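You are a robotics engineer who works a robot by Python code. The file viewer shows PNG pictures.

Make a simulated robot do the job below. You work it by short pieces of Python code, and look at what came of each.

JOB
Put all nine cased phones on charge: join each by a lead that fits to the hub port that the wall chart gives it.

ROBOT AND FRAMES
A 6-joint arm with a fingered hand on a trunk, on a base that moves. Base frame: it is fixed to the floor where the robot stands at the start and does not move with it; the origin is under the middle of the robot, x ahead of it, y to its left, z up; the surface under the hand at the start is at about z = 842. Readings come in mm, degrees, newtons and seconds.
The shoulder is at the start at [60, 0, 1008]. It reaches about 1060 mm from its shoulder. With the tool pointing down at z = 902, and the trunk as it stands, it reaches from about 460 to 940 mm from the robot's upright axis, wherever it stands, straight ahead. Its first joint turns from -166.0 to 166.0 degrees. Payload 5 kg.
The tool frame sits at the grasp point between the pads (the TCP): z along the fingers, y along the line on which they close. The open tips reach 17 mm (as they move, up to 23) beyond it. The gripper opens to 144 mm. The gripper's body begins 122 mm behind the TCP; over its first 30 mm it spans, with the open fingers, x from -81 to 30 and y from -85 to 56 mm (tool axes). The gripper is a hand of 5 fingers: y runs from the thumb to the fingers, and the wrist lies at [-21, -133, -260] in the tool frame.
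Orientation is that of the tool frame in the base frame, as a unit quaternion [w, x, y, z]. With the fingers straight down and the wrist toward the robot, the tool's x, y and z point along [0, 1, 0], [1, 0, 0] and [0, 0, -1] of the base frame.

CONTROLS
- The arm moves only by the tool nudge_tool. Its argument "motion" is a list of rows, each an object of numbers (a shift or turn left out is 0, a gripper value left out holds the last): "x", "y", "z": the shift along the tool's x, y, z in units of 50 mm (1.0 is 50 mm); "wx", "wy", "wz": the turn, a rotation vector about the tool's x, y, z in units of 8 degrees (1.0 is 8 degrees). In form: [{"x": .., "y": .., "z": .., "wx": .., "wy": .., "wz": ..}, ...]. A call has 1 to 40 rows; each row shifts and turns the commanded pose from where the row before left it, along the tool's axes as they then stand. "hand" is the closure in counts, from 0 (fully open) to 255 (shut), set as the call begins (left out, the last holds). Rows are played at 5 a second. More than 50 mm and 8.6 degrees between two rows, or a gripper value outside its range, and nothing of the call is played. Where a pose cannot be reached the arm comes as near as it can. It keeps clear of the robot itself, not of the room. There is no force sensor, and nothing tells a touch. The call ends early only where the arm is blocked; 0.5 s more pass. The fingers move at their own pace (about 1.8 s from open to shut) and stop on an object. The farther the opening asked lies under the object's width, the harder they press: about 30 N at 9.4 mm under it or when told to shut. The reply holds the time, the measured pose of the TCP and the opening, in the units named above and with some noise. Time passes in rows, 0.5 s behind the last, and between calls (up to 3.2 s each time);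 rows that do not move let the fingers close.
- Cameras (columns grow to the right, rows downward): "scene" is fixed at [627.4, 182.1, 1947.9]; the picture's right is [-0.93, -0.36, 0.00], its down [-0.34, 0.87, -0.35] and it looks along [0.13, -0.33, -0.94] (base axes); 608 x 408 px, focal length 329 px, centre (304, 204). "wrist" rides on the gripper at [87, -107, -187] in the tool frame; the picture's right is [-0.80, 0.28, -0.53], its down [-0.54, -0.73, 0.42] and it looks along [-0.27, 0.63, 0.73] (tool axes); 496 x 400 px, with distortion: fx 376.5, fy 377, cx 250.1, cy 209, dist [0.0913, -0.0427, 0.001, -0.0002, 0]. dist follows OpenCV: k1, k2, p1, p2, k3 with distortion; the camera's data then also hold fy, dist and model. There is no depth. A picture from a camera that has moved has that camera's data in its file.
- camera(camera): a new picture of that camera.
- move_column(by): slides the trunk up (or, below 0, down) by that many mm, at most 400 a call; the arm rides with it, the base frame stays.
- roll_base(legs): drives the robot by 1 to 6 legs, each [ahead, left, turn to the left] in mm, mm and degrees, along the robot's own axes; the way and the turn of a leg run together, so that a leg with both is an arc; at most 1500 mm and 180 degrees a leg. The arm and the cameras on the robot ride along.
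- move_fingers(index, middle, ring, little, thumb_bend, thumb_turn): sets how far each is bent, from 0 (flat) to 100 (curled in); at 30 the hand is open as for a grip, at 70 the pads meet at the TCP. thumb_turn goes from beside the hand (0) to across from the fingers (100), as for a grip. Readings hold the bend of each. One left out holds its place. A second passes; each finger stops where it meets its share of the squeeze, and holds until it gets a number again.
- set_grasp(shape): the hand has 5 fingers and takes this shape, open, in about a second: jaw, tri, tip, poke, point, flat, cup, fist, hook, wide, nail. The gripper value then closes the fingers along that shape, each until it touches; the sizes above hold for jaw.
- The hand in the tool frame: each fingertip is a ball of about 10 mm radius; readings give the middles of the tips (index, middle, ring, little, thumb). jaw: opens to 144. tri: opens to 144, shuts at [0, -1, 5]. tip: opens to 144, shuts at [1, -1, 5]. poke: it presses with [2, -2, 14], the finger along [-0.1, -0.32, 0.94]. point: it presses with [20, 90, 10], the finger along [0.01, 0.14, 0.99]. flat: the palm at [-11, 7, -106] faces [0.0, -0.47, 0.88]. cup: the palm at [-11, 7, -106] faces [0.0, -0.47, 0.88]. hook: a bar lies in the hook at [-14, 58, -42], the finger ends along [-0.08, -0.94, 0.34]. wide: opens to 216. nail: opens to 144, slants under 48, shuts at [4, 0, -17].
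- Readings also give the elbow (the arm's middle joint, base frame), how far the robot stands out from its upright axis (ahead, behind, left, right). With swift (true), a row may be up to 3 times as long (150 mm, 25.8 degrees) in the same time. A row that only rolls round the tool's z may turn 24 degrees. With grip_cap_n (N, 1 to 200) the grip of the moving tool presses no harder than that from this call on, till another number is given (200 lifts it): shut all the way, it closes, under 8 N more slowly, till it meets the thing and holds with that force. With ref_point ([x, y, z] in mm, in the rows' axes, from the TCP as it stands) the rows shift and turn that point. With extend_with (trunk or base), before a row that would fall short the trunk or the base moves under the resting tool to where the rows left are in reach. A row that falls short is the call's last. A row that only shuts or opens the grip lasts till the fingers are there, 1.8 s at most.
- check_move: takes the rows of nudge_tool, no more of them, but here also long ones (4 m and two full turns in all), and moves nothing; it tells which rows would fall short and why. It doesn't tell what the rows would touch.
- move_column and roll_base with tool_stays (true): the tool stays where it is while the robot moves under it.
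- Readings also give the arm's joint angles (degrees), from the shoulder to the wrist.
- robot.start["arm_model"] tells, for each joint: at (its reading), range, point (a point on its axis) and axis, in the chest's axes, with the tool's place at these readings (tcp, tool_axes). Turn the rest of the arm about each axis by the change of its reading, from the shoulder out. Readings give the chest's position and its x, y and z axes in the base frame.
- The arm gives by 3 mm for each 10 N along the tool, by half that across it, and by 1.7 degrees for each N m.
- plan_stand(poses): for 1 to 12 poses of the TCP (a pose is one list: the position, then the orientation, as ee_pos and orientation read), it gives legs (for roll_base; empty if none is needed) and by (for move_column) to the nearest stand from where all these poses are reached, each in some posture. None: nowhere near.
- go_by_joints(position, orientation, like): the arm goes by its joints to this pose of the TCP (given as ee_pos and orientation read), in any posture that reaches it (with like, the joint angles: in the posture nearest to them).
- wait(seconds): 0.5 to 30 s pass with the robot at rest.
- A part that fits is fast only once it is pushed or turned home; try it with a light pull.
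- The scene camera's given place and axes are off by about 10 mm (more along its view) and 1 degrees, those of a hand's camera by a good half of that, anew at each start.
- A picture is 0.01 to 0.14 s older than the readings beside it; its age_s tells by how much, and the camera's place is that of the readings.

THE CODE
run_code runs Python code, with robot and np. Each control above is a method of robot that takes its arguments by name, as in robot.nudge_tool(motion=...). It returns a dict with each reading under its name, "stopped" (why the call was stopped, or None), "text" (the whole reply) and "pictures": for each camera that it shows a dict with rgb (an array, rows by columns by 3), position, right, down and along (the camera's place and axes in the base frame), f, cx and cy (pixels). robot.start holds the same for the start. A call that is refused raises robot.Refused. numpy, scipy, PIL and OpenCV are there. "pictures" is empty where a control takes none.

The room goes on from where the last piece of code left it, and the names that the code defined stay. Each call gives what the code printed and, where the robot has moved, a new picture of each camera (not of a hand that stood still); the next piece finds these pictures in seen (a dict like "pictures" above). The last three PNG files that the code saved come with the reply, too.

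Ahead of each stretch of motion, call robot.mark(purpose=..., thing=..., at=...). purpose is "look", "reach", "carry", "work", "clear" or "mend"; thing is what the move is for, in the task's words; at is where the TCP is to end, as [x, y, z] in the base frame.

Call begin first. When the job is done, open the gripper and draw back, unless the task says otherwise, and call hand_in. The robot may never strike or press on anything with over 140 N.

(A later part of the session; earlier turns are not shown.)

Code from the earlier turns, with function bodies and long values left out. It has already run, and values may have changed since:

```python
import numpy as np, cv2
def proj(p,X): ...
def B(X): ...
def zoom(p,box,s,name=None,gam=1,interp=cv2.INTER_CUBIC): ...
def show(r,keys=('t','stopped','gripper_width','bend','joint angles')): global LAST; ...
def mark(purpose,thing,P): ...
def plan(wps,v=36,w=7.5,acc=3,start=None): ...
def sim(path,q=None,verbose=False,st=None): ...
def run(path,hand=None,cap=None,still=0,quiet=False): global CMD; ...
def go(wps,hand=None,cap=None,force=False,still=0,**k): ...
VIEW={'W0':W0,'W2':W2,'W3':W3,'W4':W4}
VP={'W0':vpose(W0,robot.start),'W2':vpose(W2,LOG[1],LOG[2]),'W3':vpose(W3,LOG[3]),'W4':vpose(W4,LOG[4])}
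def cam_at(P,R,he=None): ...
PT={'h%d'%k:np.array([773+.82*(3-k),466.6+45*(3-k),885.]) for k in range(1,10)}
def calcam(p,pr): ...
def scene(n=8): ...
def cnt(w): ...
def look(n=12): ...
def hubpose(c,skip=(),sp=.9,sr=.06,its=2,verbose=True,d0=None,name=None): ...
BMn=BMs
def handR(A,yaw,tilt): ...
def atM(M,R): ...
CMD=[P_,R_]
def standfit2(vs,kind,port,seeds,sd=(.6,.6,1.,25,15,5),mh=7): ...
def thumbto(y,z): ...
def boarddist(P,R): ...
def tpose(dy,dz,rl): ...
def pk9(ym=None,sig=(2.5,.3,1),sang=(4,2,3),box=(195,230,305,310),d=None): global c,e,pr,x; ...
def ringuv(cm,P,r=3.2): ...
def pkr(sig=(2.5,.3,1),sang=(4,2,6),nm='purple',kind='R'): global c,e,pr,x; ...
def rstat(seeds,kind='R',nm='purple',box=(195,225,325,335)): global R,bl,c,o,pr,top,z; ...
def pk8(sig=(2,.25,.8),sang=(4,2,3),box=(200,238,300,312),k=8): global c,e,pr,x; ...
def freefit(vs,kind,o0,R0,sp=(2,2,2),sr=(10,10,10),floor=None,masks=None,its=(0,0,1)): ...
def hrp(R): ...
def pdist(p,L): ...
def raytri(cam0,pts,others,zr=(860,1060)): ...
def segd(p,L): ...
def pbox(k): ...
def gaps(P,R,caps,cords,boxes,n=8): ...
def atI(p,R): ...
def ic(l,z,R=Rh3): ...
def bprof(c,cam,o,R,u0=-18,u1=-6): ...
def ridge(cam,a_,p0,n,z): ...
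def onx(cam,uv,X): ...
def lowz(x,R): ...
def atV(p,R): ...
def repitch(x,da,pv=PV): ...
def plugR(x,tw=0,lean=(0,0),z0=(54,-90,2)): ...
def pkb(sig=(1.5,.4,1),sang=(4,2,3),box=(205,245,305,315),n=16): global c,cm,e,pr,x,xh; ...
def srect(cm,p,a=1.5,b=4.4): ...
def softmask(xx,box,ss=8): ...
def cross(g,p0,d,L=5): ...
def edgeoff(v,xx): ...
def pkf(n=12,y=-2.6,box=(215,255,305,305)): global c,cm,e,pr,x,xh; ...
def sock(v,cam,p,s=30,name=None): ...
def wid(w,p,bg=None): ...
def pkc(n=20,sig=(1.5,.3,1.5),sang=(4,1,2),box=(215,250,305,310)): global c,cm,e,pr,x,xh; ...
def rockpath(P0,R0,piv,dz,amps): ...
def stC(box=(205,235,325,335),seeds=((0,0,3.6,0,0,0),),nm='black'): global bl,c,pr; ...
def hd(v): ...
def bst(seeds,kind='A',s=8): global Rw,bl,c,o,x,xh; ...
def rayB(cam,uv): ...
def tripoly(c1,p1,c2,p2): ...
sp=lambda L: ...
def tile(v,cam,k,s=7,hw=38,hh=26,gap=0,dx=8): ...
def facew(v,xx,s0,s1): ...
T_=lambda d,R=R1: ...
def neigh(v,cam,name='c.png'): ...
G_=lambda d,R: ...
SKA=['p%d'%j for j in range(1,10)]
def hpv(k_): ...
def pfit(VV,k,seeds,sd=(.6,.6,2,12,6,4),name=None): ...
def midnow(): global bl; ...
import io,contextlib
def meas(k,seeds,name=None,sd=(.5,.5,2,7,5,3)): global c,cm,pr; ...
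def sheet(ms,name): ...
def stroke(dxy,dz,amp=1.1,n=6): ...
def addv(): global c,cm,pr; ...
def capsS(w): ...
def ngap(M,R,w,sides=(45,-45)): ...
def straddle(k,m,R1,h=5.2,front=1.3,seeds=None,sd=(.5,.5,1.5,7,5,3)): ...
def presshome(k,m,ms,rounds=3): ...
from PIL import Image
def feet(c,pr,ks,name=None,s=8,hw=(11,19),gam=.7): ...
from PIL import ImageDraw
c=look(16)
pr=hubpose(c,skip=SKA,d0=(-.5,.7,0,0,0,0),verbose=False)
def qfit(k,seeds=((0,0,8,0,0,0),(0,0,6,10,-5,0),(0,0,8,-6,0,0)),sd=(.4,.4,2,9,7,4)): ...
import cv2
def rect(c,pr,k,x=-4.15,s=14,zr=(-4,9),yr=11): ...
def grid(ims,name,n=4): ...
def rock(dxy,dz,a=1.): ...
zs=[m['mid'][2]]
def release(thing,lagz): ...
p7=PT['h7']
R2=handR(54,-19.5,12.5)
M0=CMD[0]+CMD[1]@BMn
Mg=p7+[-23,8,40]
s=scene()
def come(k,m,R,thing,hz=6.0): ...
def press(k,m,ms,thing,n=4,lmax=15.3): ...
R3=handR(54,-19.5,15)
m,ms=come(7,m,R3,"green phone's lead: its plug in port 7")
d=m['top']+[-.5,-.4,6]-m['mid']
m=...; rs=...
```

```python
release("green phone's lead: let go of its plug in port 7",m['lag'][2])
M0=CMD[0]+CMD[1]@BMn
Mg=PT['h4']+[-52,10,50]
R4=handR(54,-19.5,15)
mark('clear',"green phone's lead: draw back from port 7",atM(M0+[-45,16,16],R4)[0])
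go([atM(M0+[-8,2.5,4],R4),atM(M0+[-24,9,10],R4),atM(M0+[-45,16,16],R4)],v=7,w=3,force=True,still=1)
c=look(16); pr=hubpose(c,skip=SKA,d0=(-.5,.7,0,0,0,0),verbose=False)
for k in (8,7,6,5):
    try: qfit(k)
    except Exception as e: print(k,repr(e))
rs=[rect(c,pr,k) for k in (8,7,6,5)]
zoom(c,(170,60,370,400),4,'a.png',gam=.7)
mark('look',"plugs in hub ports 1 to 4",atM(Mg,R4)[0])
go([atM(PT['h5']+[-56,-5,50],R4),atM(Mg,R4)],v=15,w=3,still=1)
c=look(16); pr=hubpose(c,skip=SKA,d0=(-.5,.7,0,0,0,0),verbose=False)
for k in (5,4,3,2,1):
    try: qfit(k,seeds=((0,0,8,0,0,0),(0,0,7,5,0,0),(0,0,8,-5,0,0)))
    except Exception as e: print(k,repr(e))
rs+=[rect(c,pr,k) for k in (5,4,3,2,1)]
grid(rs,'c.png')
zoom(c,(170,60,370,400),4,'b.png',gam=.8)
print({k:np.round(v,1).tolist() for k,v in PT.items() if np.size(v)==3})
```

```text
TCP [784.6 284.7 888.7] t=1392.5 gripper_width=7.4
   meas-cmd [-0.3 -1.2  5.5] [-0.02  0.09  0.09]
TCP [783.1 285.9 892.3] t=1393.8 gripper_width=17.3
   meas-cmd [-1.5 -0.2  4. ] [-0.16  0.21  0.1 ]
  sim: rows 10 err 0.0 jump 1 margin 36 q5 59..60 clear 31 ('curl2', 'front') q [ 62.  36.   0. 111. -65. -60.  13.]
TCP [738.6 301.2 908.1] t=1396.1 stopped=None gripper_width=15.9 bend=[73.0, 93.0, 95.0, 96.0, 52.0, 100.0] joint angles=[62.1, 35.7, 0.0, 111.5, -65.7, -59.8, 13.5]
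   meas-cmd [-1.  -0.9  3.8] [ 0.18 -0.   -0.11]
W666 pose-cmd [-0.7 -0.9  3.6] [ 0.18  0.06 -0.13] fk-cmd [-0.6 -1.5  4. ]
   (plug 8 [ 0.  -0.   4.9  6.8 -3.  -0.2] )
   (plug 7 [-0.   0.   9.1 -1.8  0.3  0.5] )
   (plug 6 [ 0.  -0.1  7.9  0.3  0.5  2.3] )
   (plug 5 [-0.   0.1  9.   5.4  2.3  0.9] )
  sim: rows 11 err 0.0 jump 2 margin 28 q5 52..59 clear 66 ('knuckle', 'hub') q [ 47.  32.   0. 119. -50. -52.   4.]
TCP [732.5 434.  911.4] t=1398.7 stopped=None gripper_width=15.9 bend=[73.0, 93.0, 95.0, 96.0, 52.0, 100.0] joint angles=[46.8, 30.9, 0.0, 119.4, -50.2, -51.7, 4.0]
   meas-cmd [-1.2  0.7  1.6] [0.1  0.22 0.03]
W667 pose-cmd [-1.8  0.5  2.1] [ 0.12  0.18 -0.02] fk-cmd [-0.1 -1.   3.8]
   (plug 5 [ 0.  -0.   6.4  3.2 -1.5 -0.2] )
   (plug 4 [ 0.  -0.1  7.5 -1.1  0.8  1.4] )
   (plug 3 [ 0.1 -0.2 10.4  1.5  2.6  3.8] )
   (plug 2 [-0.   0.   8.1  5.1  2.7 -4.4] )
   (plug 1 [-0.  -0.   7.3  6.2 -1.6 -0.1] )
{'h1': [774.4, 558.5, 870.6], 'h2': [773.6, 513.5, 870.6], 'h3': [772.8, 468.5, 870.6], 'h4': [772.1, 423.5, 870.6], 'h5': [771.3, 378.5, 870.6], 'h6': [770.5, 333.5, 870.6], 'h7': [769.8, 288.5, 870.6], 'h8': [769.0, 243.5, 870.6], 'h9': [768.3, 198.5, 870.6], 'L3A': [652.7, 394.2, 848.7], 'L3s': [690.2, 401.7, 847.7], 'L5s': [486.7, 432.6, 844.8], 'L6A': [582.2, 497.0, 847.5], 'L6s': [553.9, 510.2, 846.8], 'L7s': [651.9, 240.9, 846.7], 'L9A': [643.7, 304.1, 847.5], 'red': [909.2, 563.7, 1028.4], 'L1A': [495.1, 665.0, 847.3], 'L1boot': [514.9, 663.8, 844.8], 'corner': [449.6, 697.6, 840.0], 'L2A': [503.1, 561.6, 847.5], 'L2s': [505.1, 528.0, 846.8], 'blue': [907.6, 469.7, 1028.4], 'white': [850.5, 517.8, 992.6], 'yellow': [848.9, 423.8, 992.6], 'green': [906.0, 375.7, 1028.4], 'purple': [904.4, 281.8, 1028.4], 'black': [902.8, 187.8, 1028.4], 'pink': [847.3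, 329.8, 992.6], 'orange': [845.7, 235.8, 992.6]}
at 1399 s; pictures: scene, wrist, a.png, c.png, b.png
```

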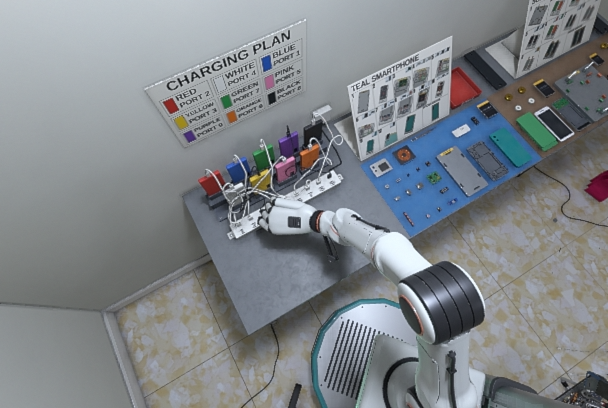

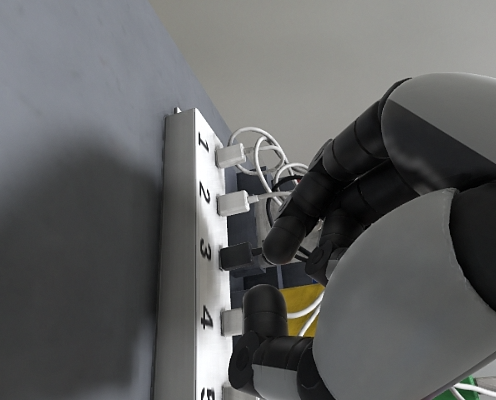

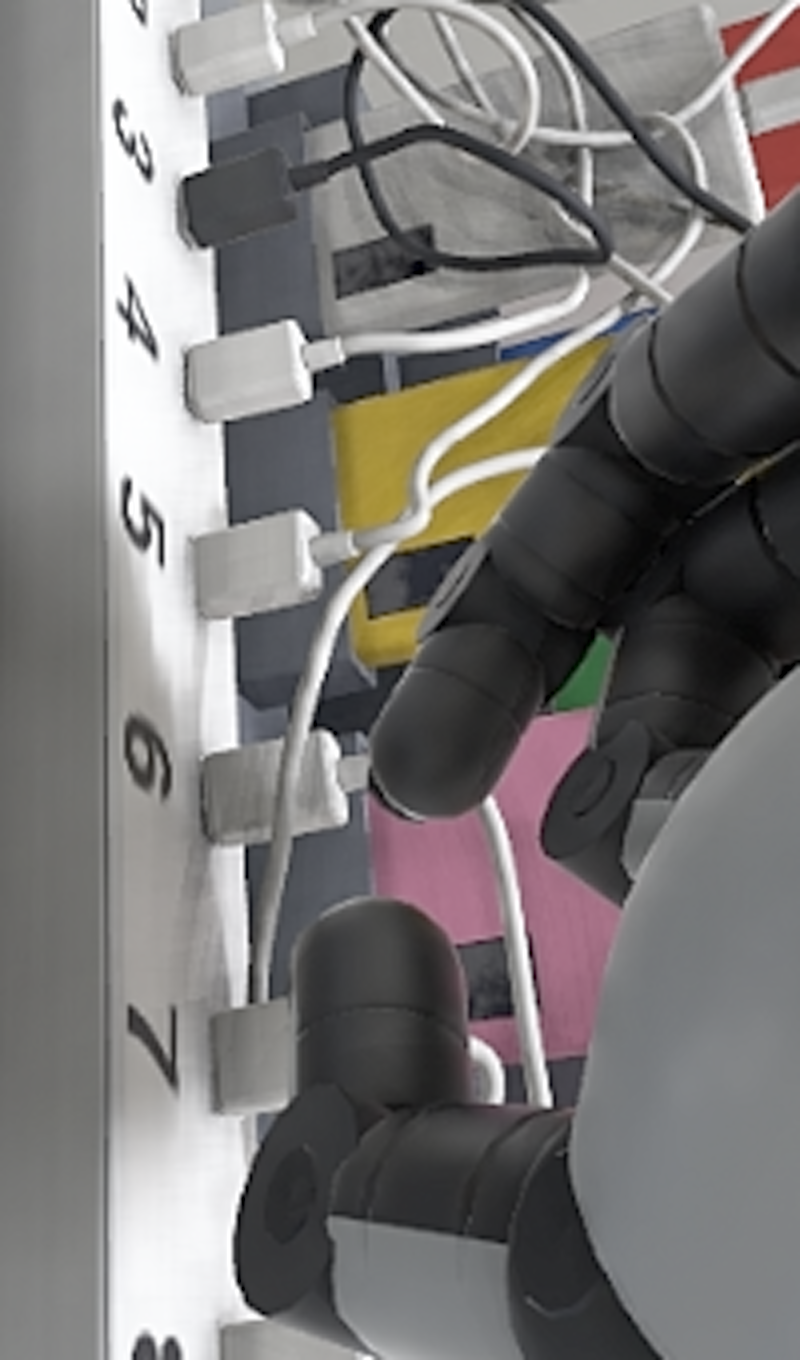

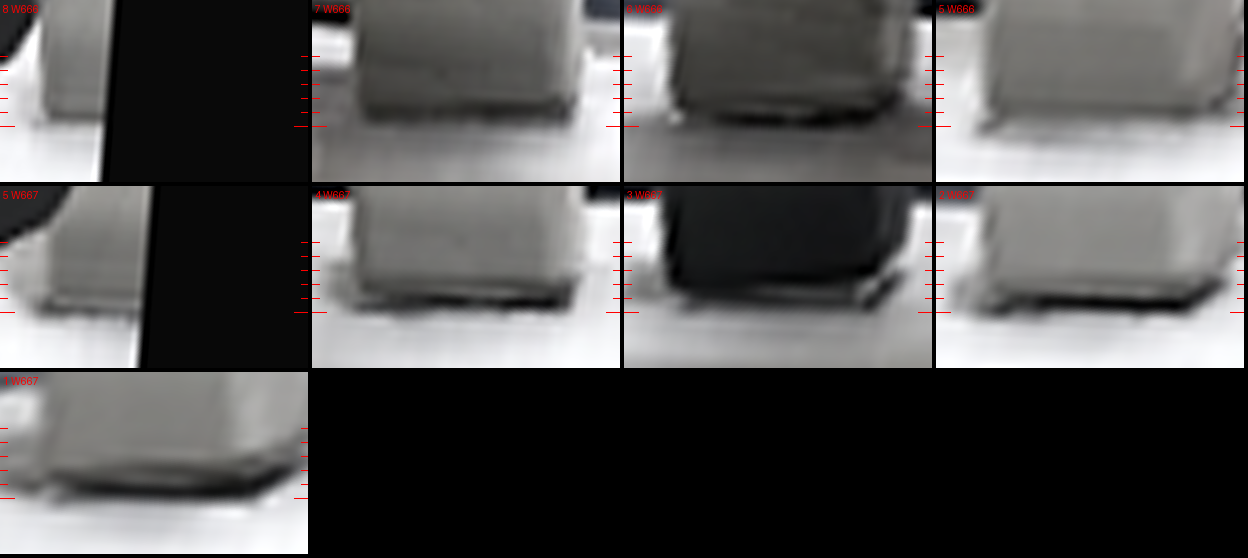

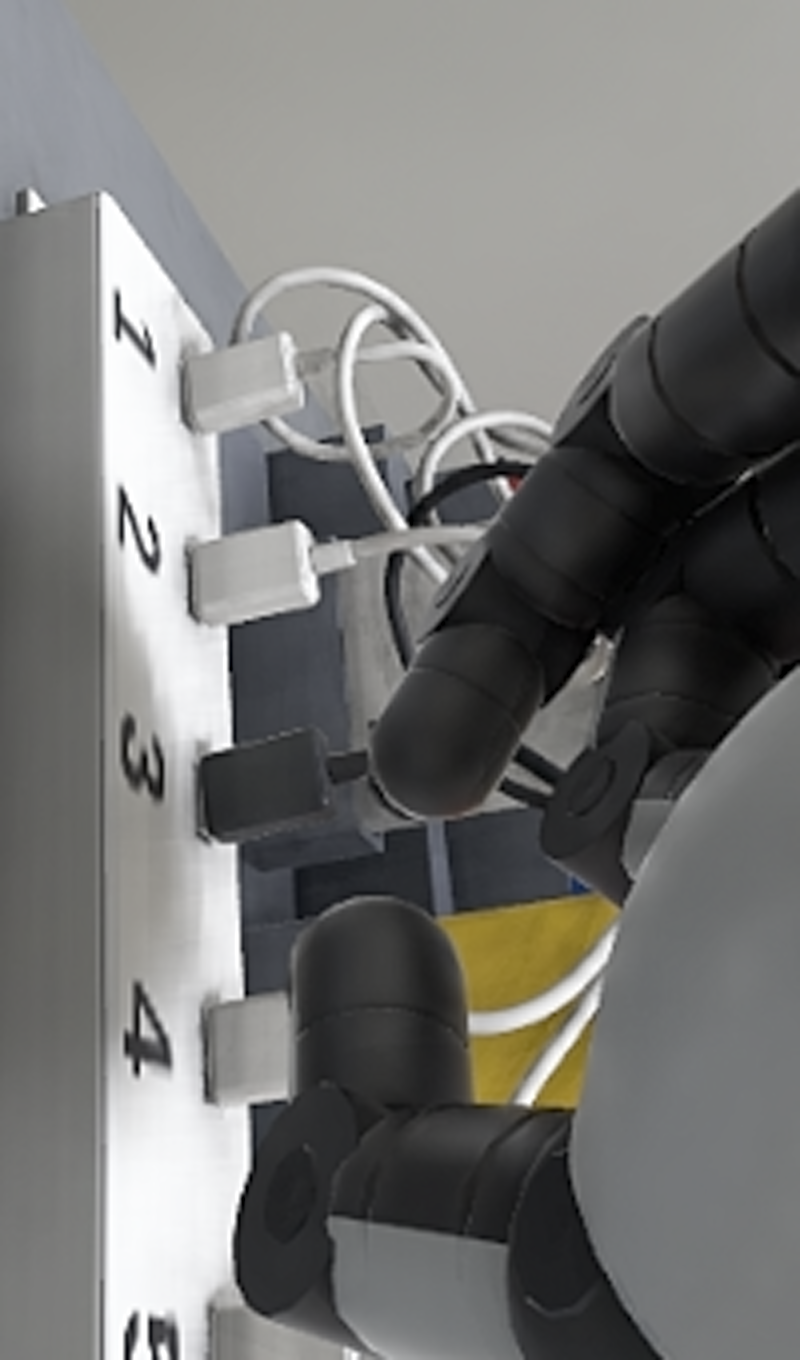

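```python
HV={}
def oldv(k):
    if k not in HV:
        cc=calcam(VIEW[k],VP[k]); cc['key']=k; cc['pr']=VP[k]; cc['cmd']=VP[k]
        for f in ('q','ft','st'): cc[f]=c[f]
        HV[k]=(cc,hubpose(cc,skip=SKA,d0=(-.5,.7,0,0,0,0),verbose=False))
    return HV[k]
sets={1:[657,667],2:[641,657,666,667],3:[641,642,657,665,666,667],4:[641,642,643,652,657,665,666],5:[642,643,652,657,665,666],6:[642,643,652,657],7:[642,643]}
for k,ks in sets.items():
    try:
        V=[oldv('W%d'%n) for n in ks]
        for seed in ((0,0,7.3,3,0,0),(0,0,8.6,0,0,0)):
            with contextlib.redirect_stdout(io.StringIO()): z,o,R=standfit2(V,'A',PT['h%d'%k],[seed],sd=(.3,.3,2.5,8,6,4),mh=3)
            print(k,np.round(z,1),'top',(o-R[:,0]*23.3-PT['h%d'%k]).round(1),end='  |  ')
        print()
    except Exception as e: print(k,repr(e))
ims=[]
try:
    for k,n in ((1,667),(2,667),(3,667),(4,666),(5,666),(6,657),(7,643),(4,657)):
        cc,pp=oldv('W%d'%n); ims.append(rect(cc,pp,k,s=11,zr=(-3,36),yr=12))
        d=ImageDraw.Draw(ims[-1])
        for z_ in (22,23,24,25,26): d.line([(0,(36-z_)*11),(16 if z_==24 else 8,(36-z_)*11)],fill=(255,255,0))
    grid(ims,'a.png')
    ims=[rect(*oldv('W%d'%n),4) for n in (641,643,652,657,659,665,666,667)]+[rect(*oldv('W%d'%n),3) for n in (641,657,666,667)]+[rect(*oldv('W%d'%n),5) for n in (643,652,657,666)]
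    grid(ims,'b.png')
except Exception as e: print(repr(e))
s=scene(); zoom(s,(190,110,360,250),7,'c.png')
```

```text
1 [-0.  -0.   8.3  3.7 -2.7 -0.4] top [ 2.1 -1.5 24.1]  |  1 [ 0.   0.   8.2  4.1 -5.4 -0.9] top [ 2.3 -3.1 24.1]  |  
2 [-0.1  0.1  8.   2.1  0.9 -4.8] top [ 1.1  0.6 24.5]  |  2 [-0.   0.   8.1  2.9  1.2 -5.4] top [ 1.6  0.7 24.4]  |  
3 [ 0.1 -0.2  6.7  5.   3.9  2.9] top [ 2.9  2.  25.6]  |  3 [ 0.1 -0.2  8.3  0.2  2.3  4.3] top [ 0.2  1.1 24.2]  |  
4 [0.  0.  6.9 3.9 6.4 0.5] top [ 2.2  3.6 25.3]  |  4 [-0.  -0.   9.3  3.6 -4.7  0.4] top [ 2.  -2.7 23. ]  |  
5 [ 0.  -0.   7.8 -1.6 -1.2  1. ] top [-0.9 -0.7 24.7]  |  5 [ 0.1 -0.1  8.7  0.5  0.4  4.7] top [ 0.4  0.1 23.8]  |  
6 [ 0.  -0.   8.1 -2.7 -3.   3.7] top [-1.5 -1.7 24.3]  |  6 [-0.   0.   8.4 -1.4 -2.5  3.5] top [-0.8 -1.4 24.1]  |  
7 [ 0.   0.   7.9  1.2 -1.1  1.9] top [ 0.7 -0.6 24.6]  |  7 [ 0.   0.   8.   1.5 -1.   1.9] top [ 0.9 -0.6 24.5]  |
at 1399 s; pictures: a.png, b.png, c.png
```

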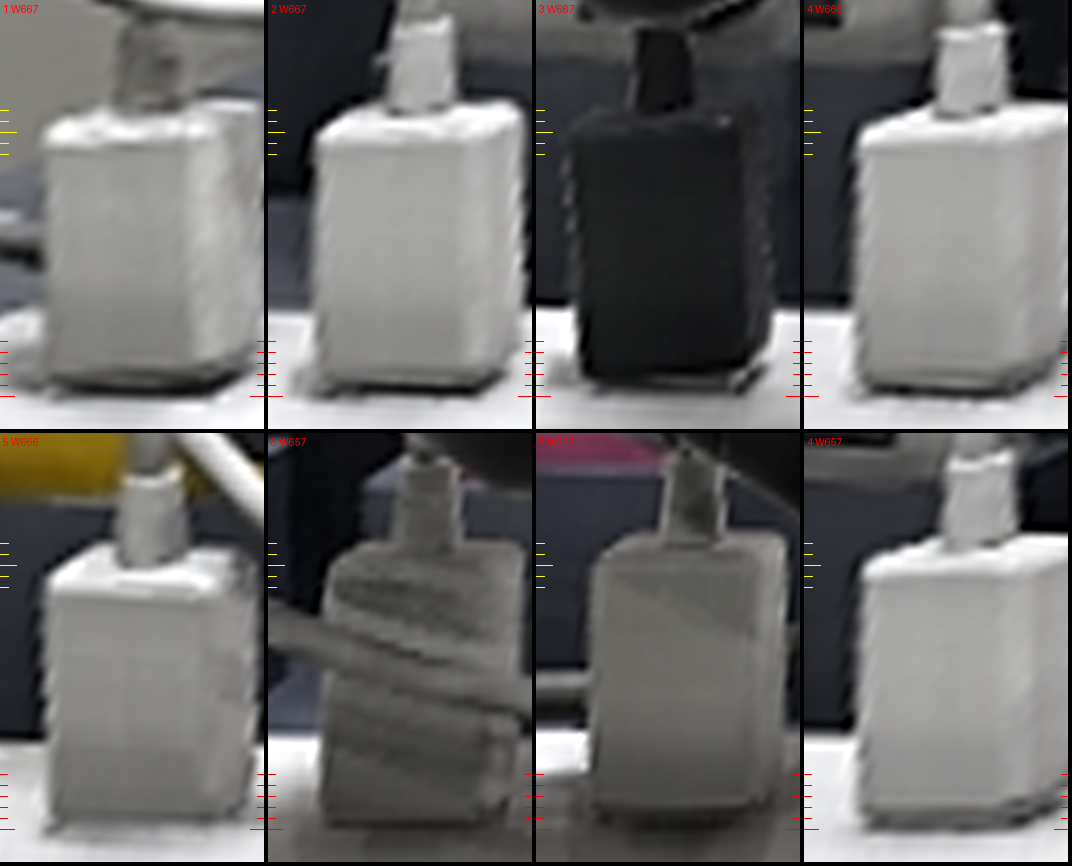

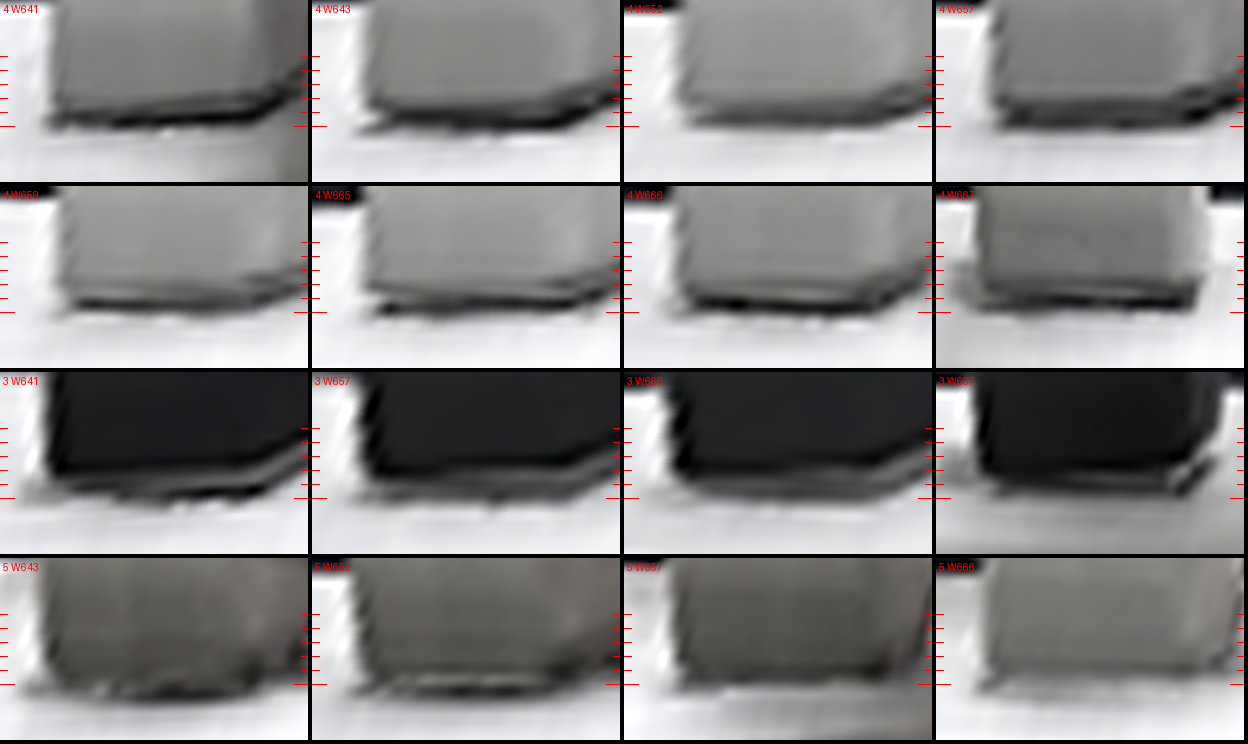

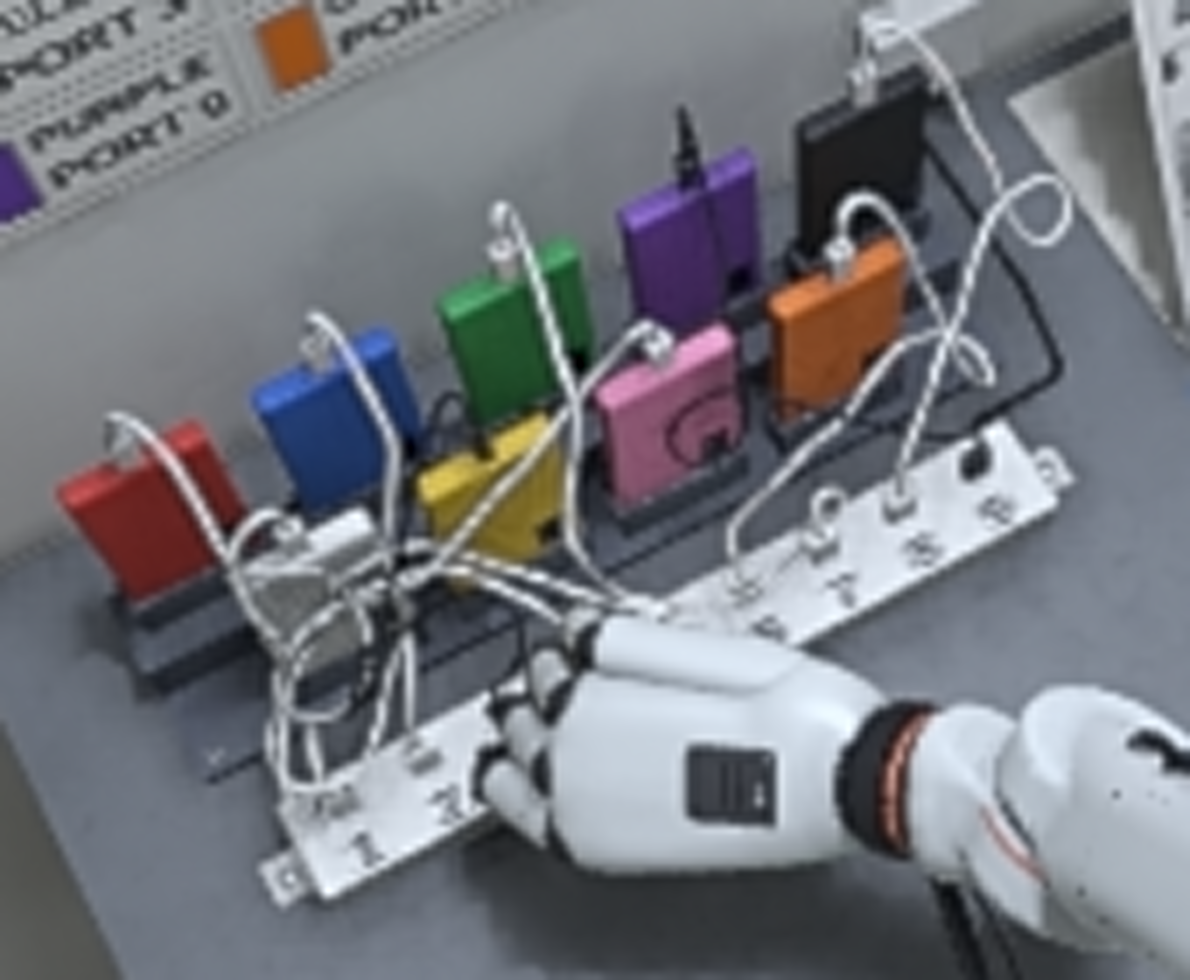

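```python
import itertools
PH=['red','blue','green','purple','black','white','yellow','pink','orange']
b0=B(np.zeros(3)); Mx=np.array([B(e)-b0 for e in np.eye(3)])
PB=np.array([PT[k] for k in PH])@Mx+b0
cands=[]
for A,yaw,tilt,X,Y,Z in itertools.product((60,66,72,78),(-30,-24,-18,-10),(0,8,15),(650,670),(360,400,440),(990,1020,1050)):
    R=handR(A,yaw,tilt); P=np.array([X,Y,Z],float)
    q=np.asarray(proj(cam_at(P,R),PB))[:,:2]
    n=int(((q[:,0]>30)&(q[:,0]<228)&(q[:,1]>14)&(q[:,1]<386)).sum())
    cp=P+R@np.array([87,-107,-187]); ang=np.degrees(np.arctan2(cp[2]-1010,875-cp[0]))
    cands.append((n*10-abs(ang-6)*.4-abs(A-54)*.05-abs(tilt-15)*.05-(X-650)*.02,n,A,yaw,tilt,X,Y,Z,ang))
cands.sort(reverse=True)
P1=CMD[0]+[-34,-4,24]; best=None
for cd in cands[:60]:
    _,n,A,yaw,tilt,X,Y,Z,ang=cd; R=handR(A,yaw,tilt); P=np.array([X,Y,Z],float)
    buf=io.StringIO()
    with contextlib.redirect_stdout(buf): ok,q=sim(plan([(P1,CMD[1]),(P,R)],v=22,w=5))
    if ok: best=(P,R); print(np.round(cd,1),buf.getvalue()); break
if best is None: print('none',cands[0],buf.getvalue())
else:
    mark('clear','the hand, away from the hub and the leads',best[0])
    go([(P1,CMD[1])],v=18,w=5)
    go([best],v=22,w=5,hand=0,cap=200,still=2)
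    c=look(24); pr=c['pr']; cm=cam_at(*pr)
    q=np.asarray(proj(cm,PB))[:,:2]; print(dict(zip(PH,q.round(0).tolist())))
    a=np.asarray(c['rgb'],float); ap=np.pad(a,((60,60),(60,60),(0,0)),mode='edge'); ims=[]
    for k,(u,v) in zip(PH,q):
        u,v=int(np.clip(u,0,495)),int(np.clip(v,0,399))
        t=np.rot90(ap[v+60-20:v+60+20,u+60-14:u+60+38]); t=(t/255).clip(0,1)**.75*255
        im=Image.fromarray(t.astype('uint8')).resize((40*7,52*7),Image.BICUBIC); ImageDraw.Draw(im).text((3,3),k,fill=(255,0,0)); ims.append(im)
    grid(ims,'a.png',n=5)
    Image.fromarray(np.rot90(a).clip(0,255).astype('uint8')).resize((1200,1488),Image.LANCZOS).save('b.png')
    s=scene(); zoom(s,(190,110,360,250),7,'c.png')
```

```text
[ -1.4   0.   60.  -30.   15.  650.  440.  990.    8.6]   sim: rows 8 err 0.0 jump 4 margin 12 q5 40..52 clear 76 ('knuckle', 'hub') q [ 44.   9.   0. 135. -53. -40.  14.]

  sim: rows 5 err 0.0 jump 2 margin 22 q5 52..52 clear 75 ('knuckle', 'hub') q [ 48.  25.   0. 125. -51. -52.   4.]
TCP [698.9 429.4 935. ] t=1400.2 stopped=None gripper_width=15.9 bend=[73.0, 93.0, 95.0, 96.0, 52.0, 100.0] joint angles=[48.0, 24.5, 0.0, 125.9, -51.3, -52.5, 4.6]
   meas-cmd [-0.8  0.1  1.2] [ 0.02 -0.    0.  ]
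  sim: rows 6 err 0.0 jump 4 margin 12 q5 40..52 clear 111 ('knuckle', 'hub') q [ 44.   9.   0. 135. -53. -40.  14.]
TCP [648.7 439.8 993.1] t=1402.9 stopped=None gripper_width=140.0 bend=[32.0, 93.0, 95.0, 96.0, 30.0, 97.0] joint angles=[44.4, 8.3, 0.0, 135.2, -54.1, -40.7, 15.1]
   meas-cmd [-1.3 -0.2  3.1] [ 0.11 -0.    0.49]
W668 pose-cmd [-1.9 -0.3  2.5] [ 0.08 -0.01  0.37] fk-cmd [-0.6 -1.1  2.6]
{'red': [346.0, 195.0], 'blue': [366.0, 268.0], 'green': [391.0, 355.0], 'purple': [422.0, 460.0], 'black': [457.0, 585.0], 'white': [316.0, 227.0], 'yellow': [337.0, 314.0], 'pink': [363.0, 420.0], 'orange': [395.0, 552.0]}
at 1403 s; pictures: scene, wrist, a.png, b.png, c.png
```

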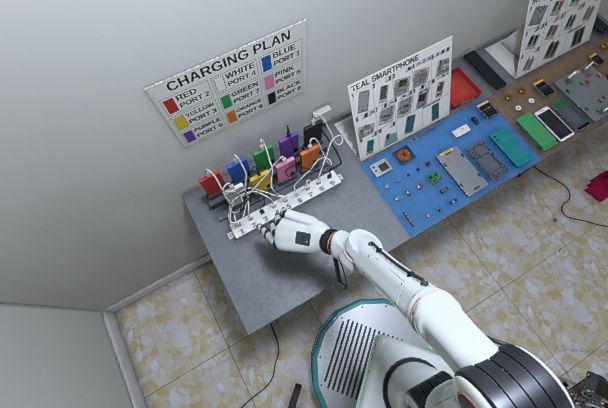

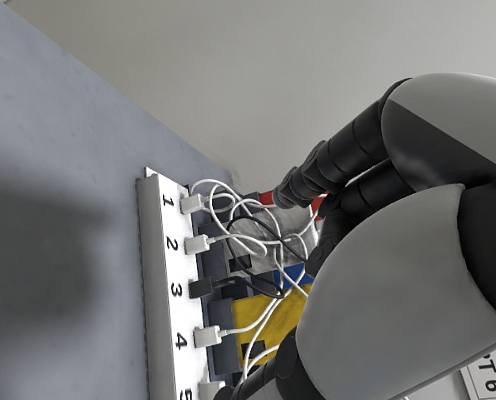

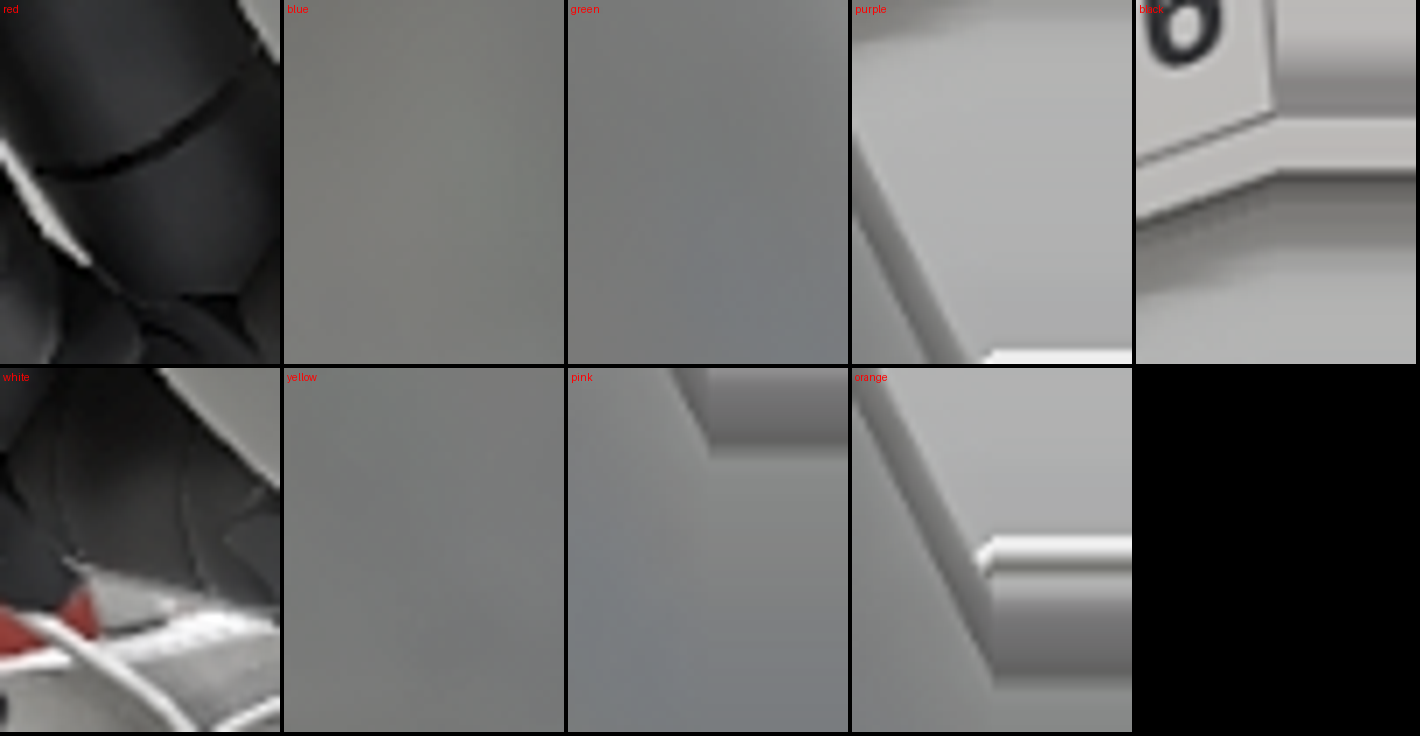

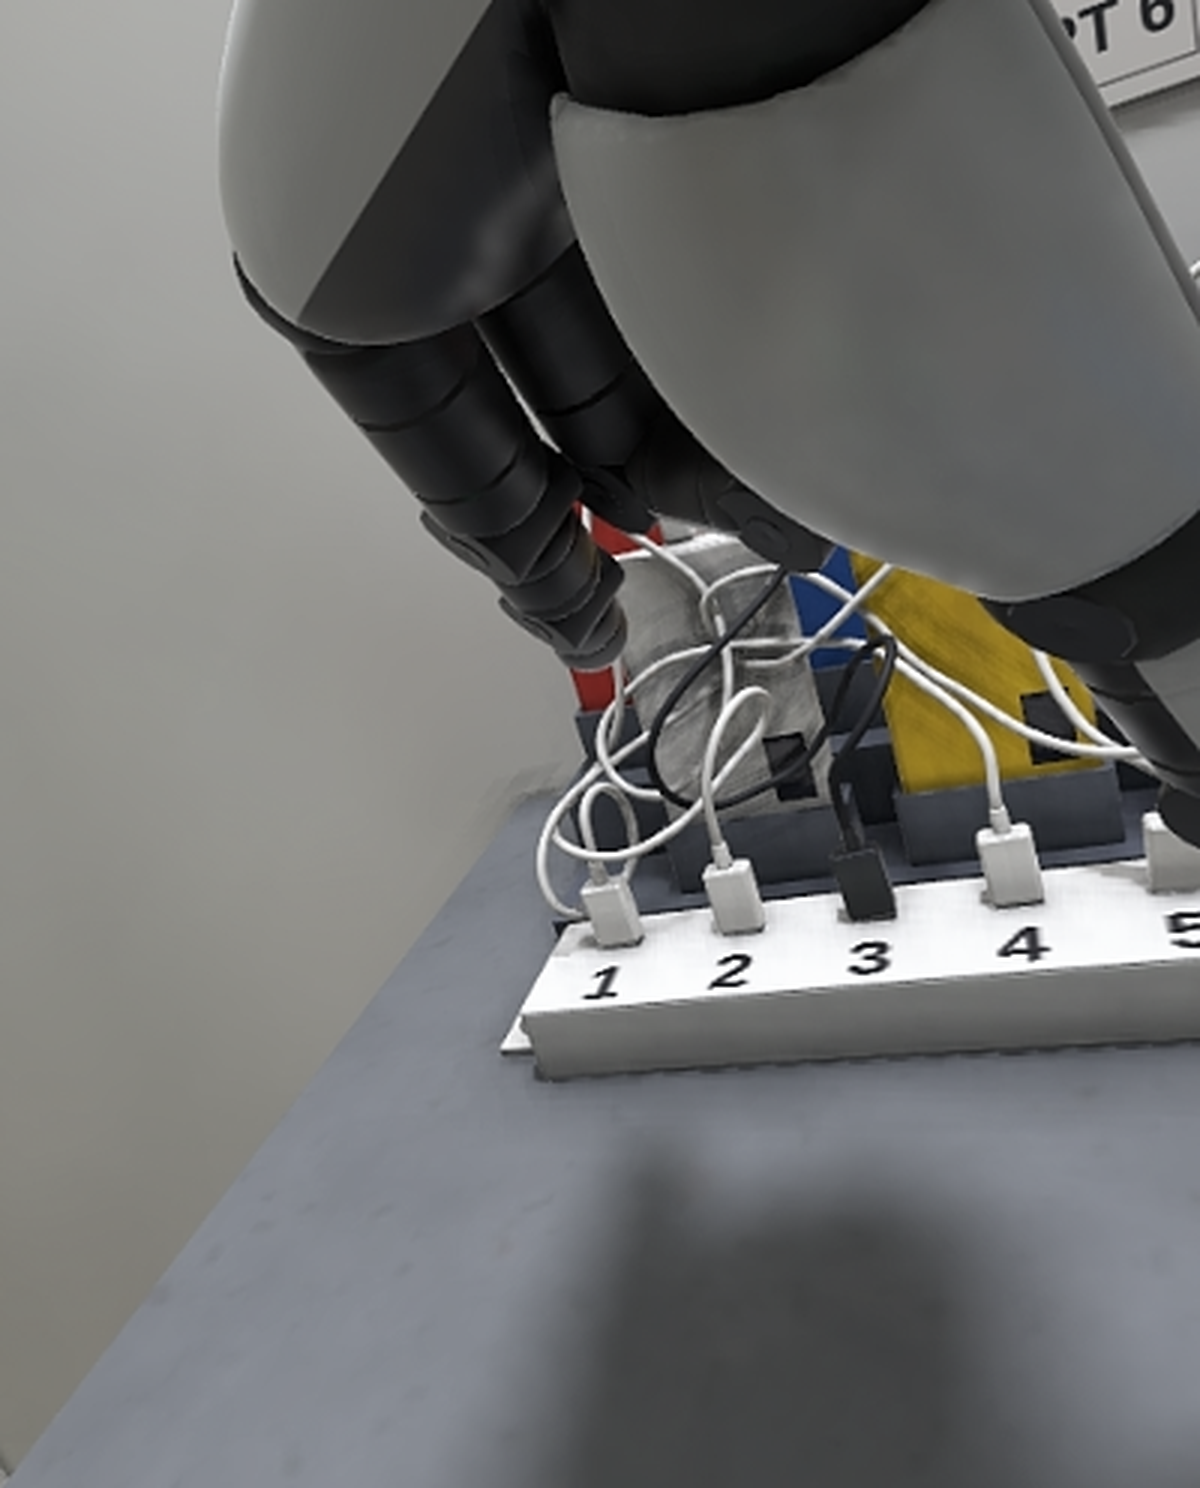

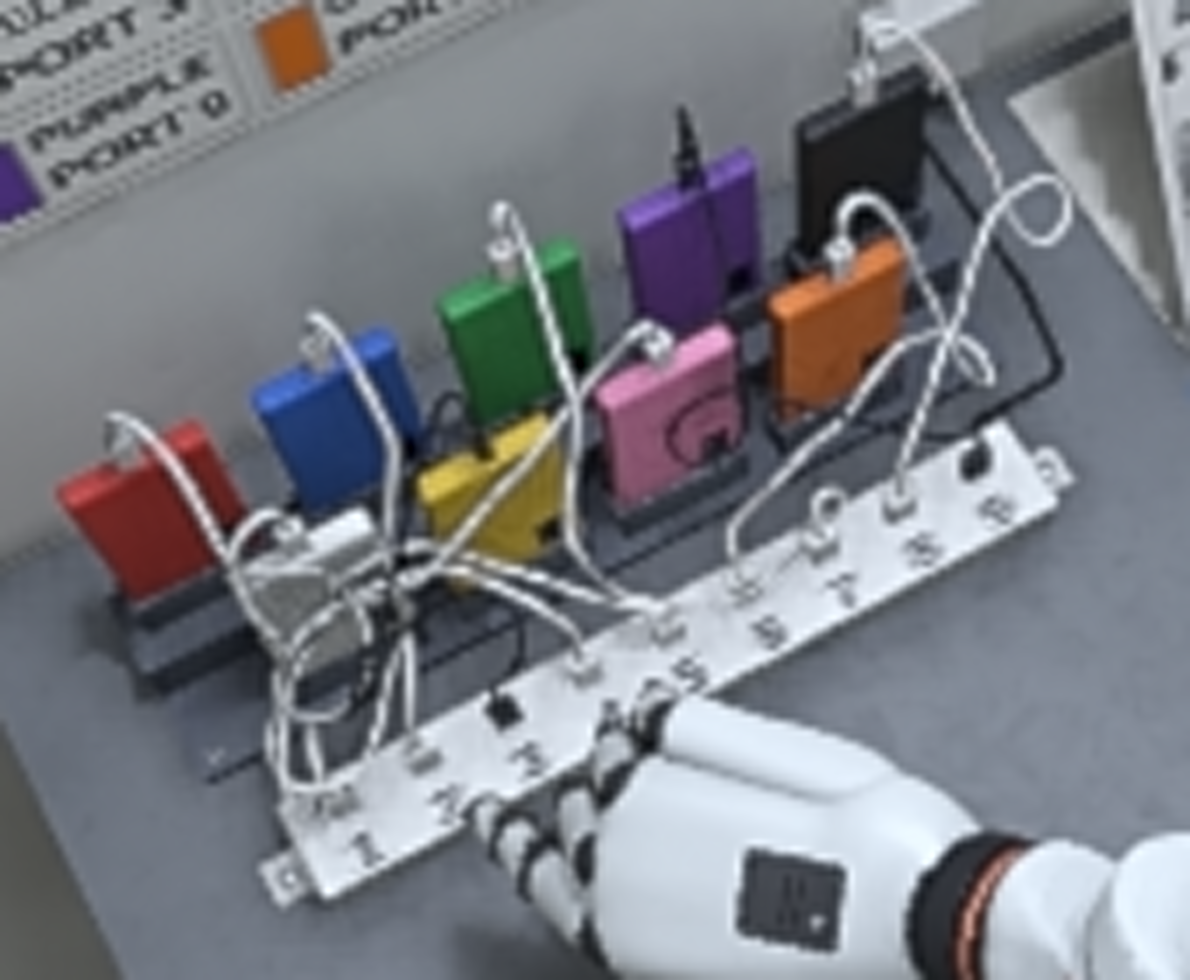

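```python
poly=np.array([(500,66),(398,72),(322,138),(262,232),(242,288),(226,340),(226,404),(500,404)],'float32')
keys=sorted([k for k in VIEW if k in VP and k[0]=='W' and k[1:].isdigit()],key=lambda k:-int(k[1:]))
def rectP(key,P,s=6,zr=(-10,34),yr=17):
    cc=calcam(VIEW[key],VP[key]); cm=cam_at(*VP[key])
    cp=VP[key][0]+VP[key][1]@np.array([87,-107,-187]); f=P-cp; f[2]=0; f/=np.linalg.norm(f); l=np.array([-f[1],f[0],0])
    ys=np.arange(yr,-yr,-1/s); zs=np.arange(zr[1],zr[0],-1/s); Y,Z=np.meshgrid(ys,zs)
    W=P+Y.ravel()[:,None]*l+Z.ravel()[:,None]*np.array([0,0,1.])
    q=np.asarray(proj(cm,W@Mx+b0))[:,:2].astype('float32')
    a=cv2.remap(np.asarray(cc['rgb'],'float32'),q[:,0].reshape(Y.shape),q[:,1].reshape(Y.shape),cv2.INTER_CUBIC)
    a=(a/max(1,np.percentile(a,99.5))).clip(0,1)**.8*255
    im=Image.fromarray(a.astype('uint8')); ImageDraw.Draw(im).text((3,3),'%s d%.0f e%.0f'%(key,np.linalg.norm(P-cp),np.degrees(np.arctan2(cp[2]-P[2],np.linalg.norm((P-cp)[:2])))),fill=(255,0,0)); return im
out={}
for ph in PH:
    P=np.array(PT[ph],float); got=[]
    for k in keys:
        Pp,Rp=VP[k][:2]; cp=Pp+Rp@np.array([87,-107,-187]); d=P-cp
        if d@(Rp@np.array([-.27,.63,.73]))<.7*np.linalg.norm(d) or np.linalg.norm(d)>480: continue
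        q=np.asarray(proj(cam_at(Pp,Rp),np.array([P,P+[0,0,15]])@Mx+b0))[:,:2]
        if not all(6<u<490 and 6<v<394 and cv2.pointPolygonTest(poly,(float(u),float(v)),True)<-3 for u,v in q): continue
        if got and int(got[-1][1:])-int(k[1:])<4: continue
        got.append(k)
        if len(got)==6: break
    print(ph,got); out[ph]=[rectP(k,P) for k in got]
blank=Image.new('RGB',(204,264))
for nm,phs in (('a.png',PH[:3]),('b.png',PH[3:6]),('c.png',PH[6:])):
    grid([im for ph in phs for im in (out[ph]+[blank]*6)[:6]],nm,n=6)
```

```text
red ['W641', 'W637', 'W493', 'W489', 'W426', 'W422']
blue ['W647', 'W570', 'W498', 'W494', 'W490', 'W426']
green ['W582', 'W570', 'W498', 'W494', 'W490', 'W422']
purple ['W582', 'W578', 'W571', 'W561', 'W557', 'W553']
black ['W579', 'W570', 'W546']
white ['W666', 'W662', 'W658', 'W642', 'W638', 'W631']
yellow ['W650', 'W646', 'W570', 'W526', 'W519', 'W498']
pink ['W582', 'W570', 'W498', 'W494', 'W490', 'W426']
orange ['W582', 'W578', 'W574', 'W570', 'W561', 'W557']
at 1403 s; pictures: a.png, b.png, c.png
```

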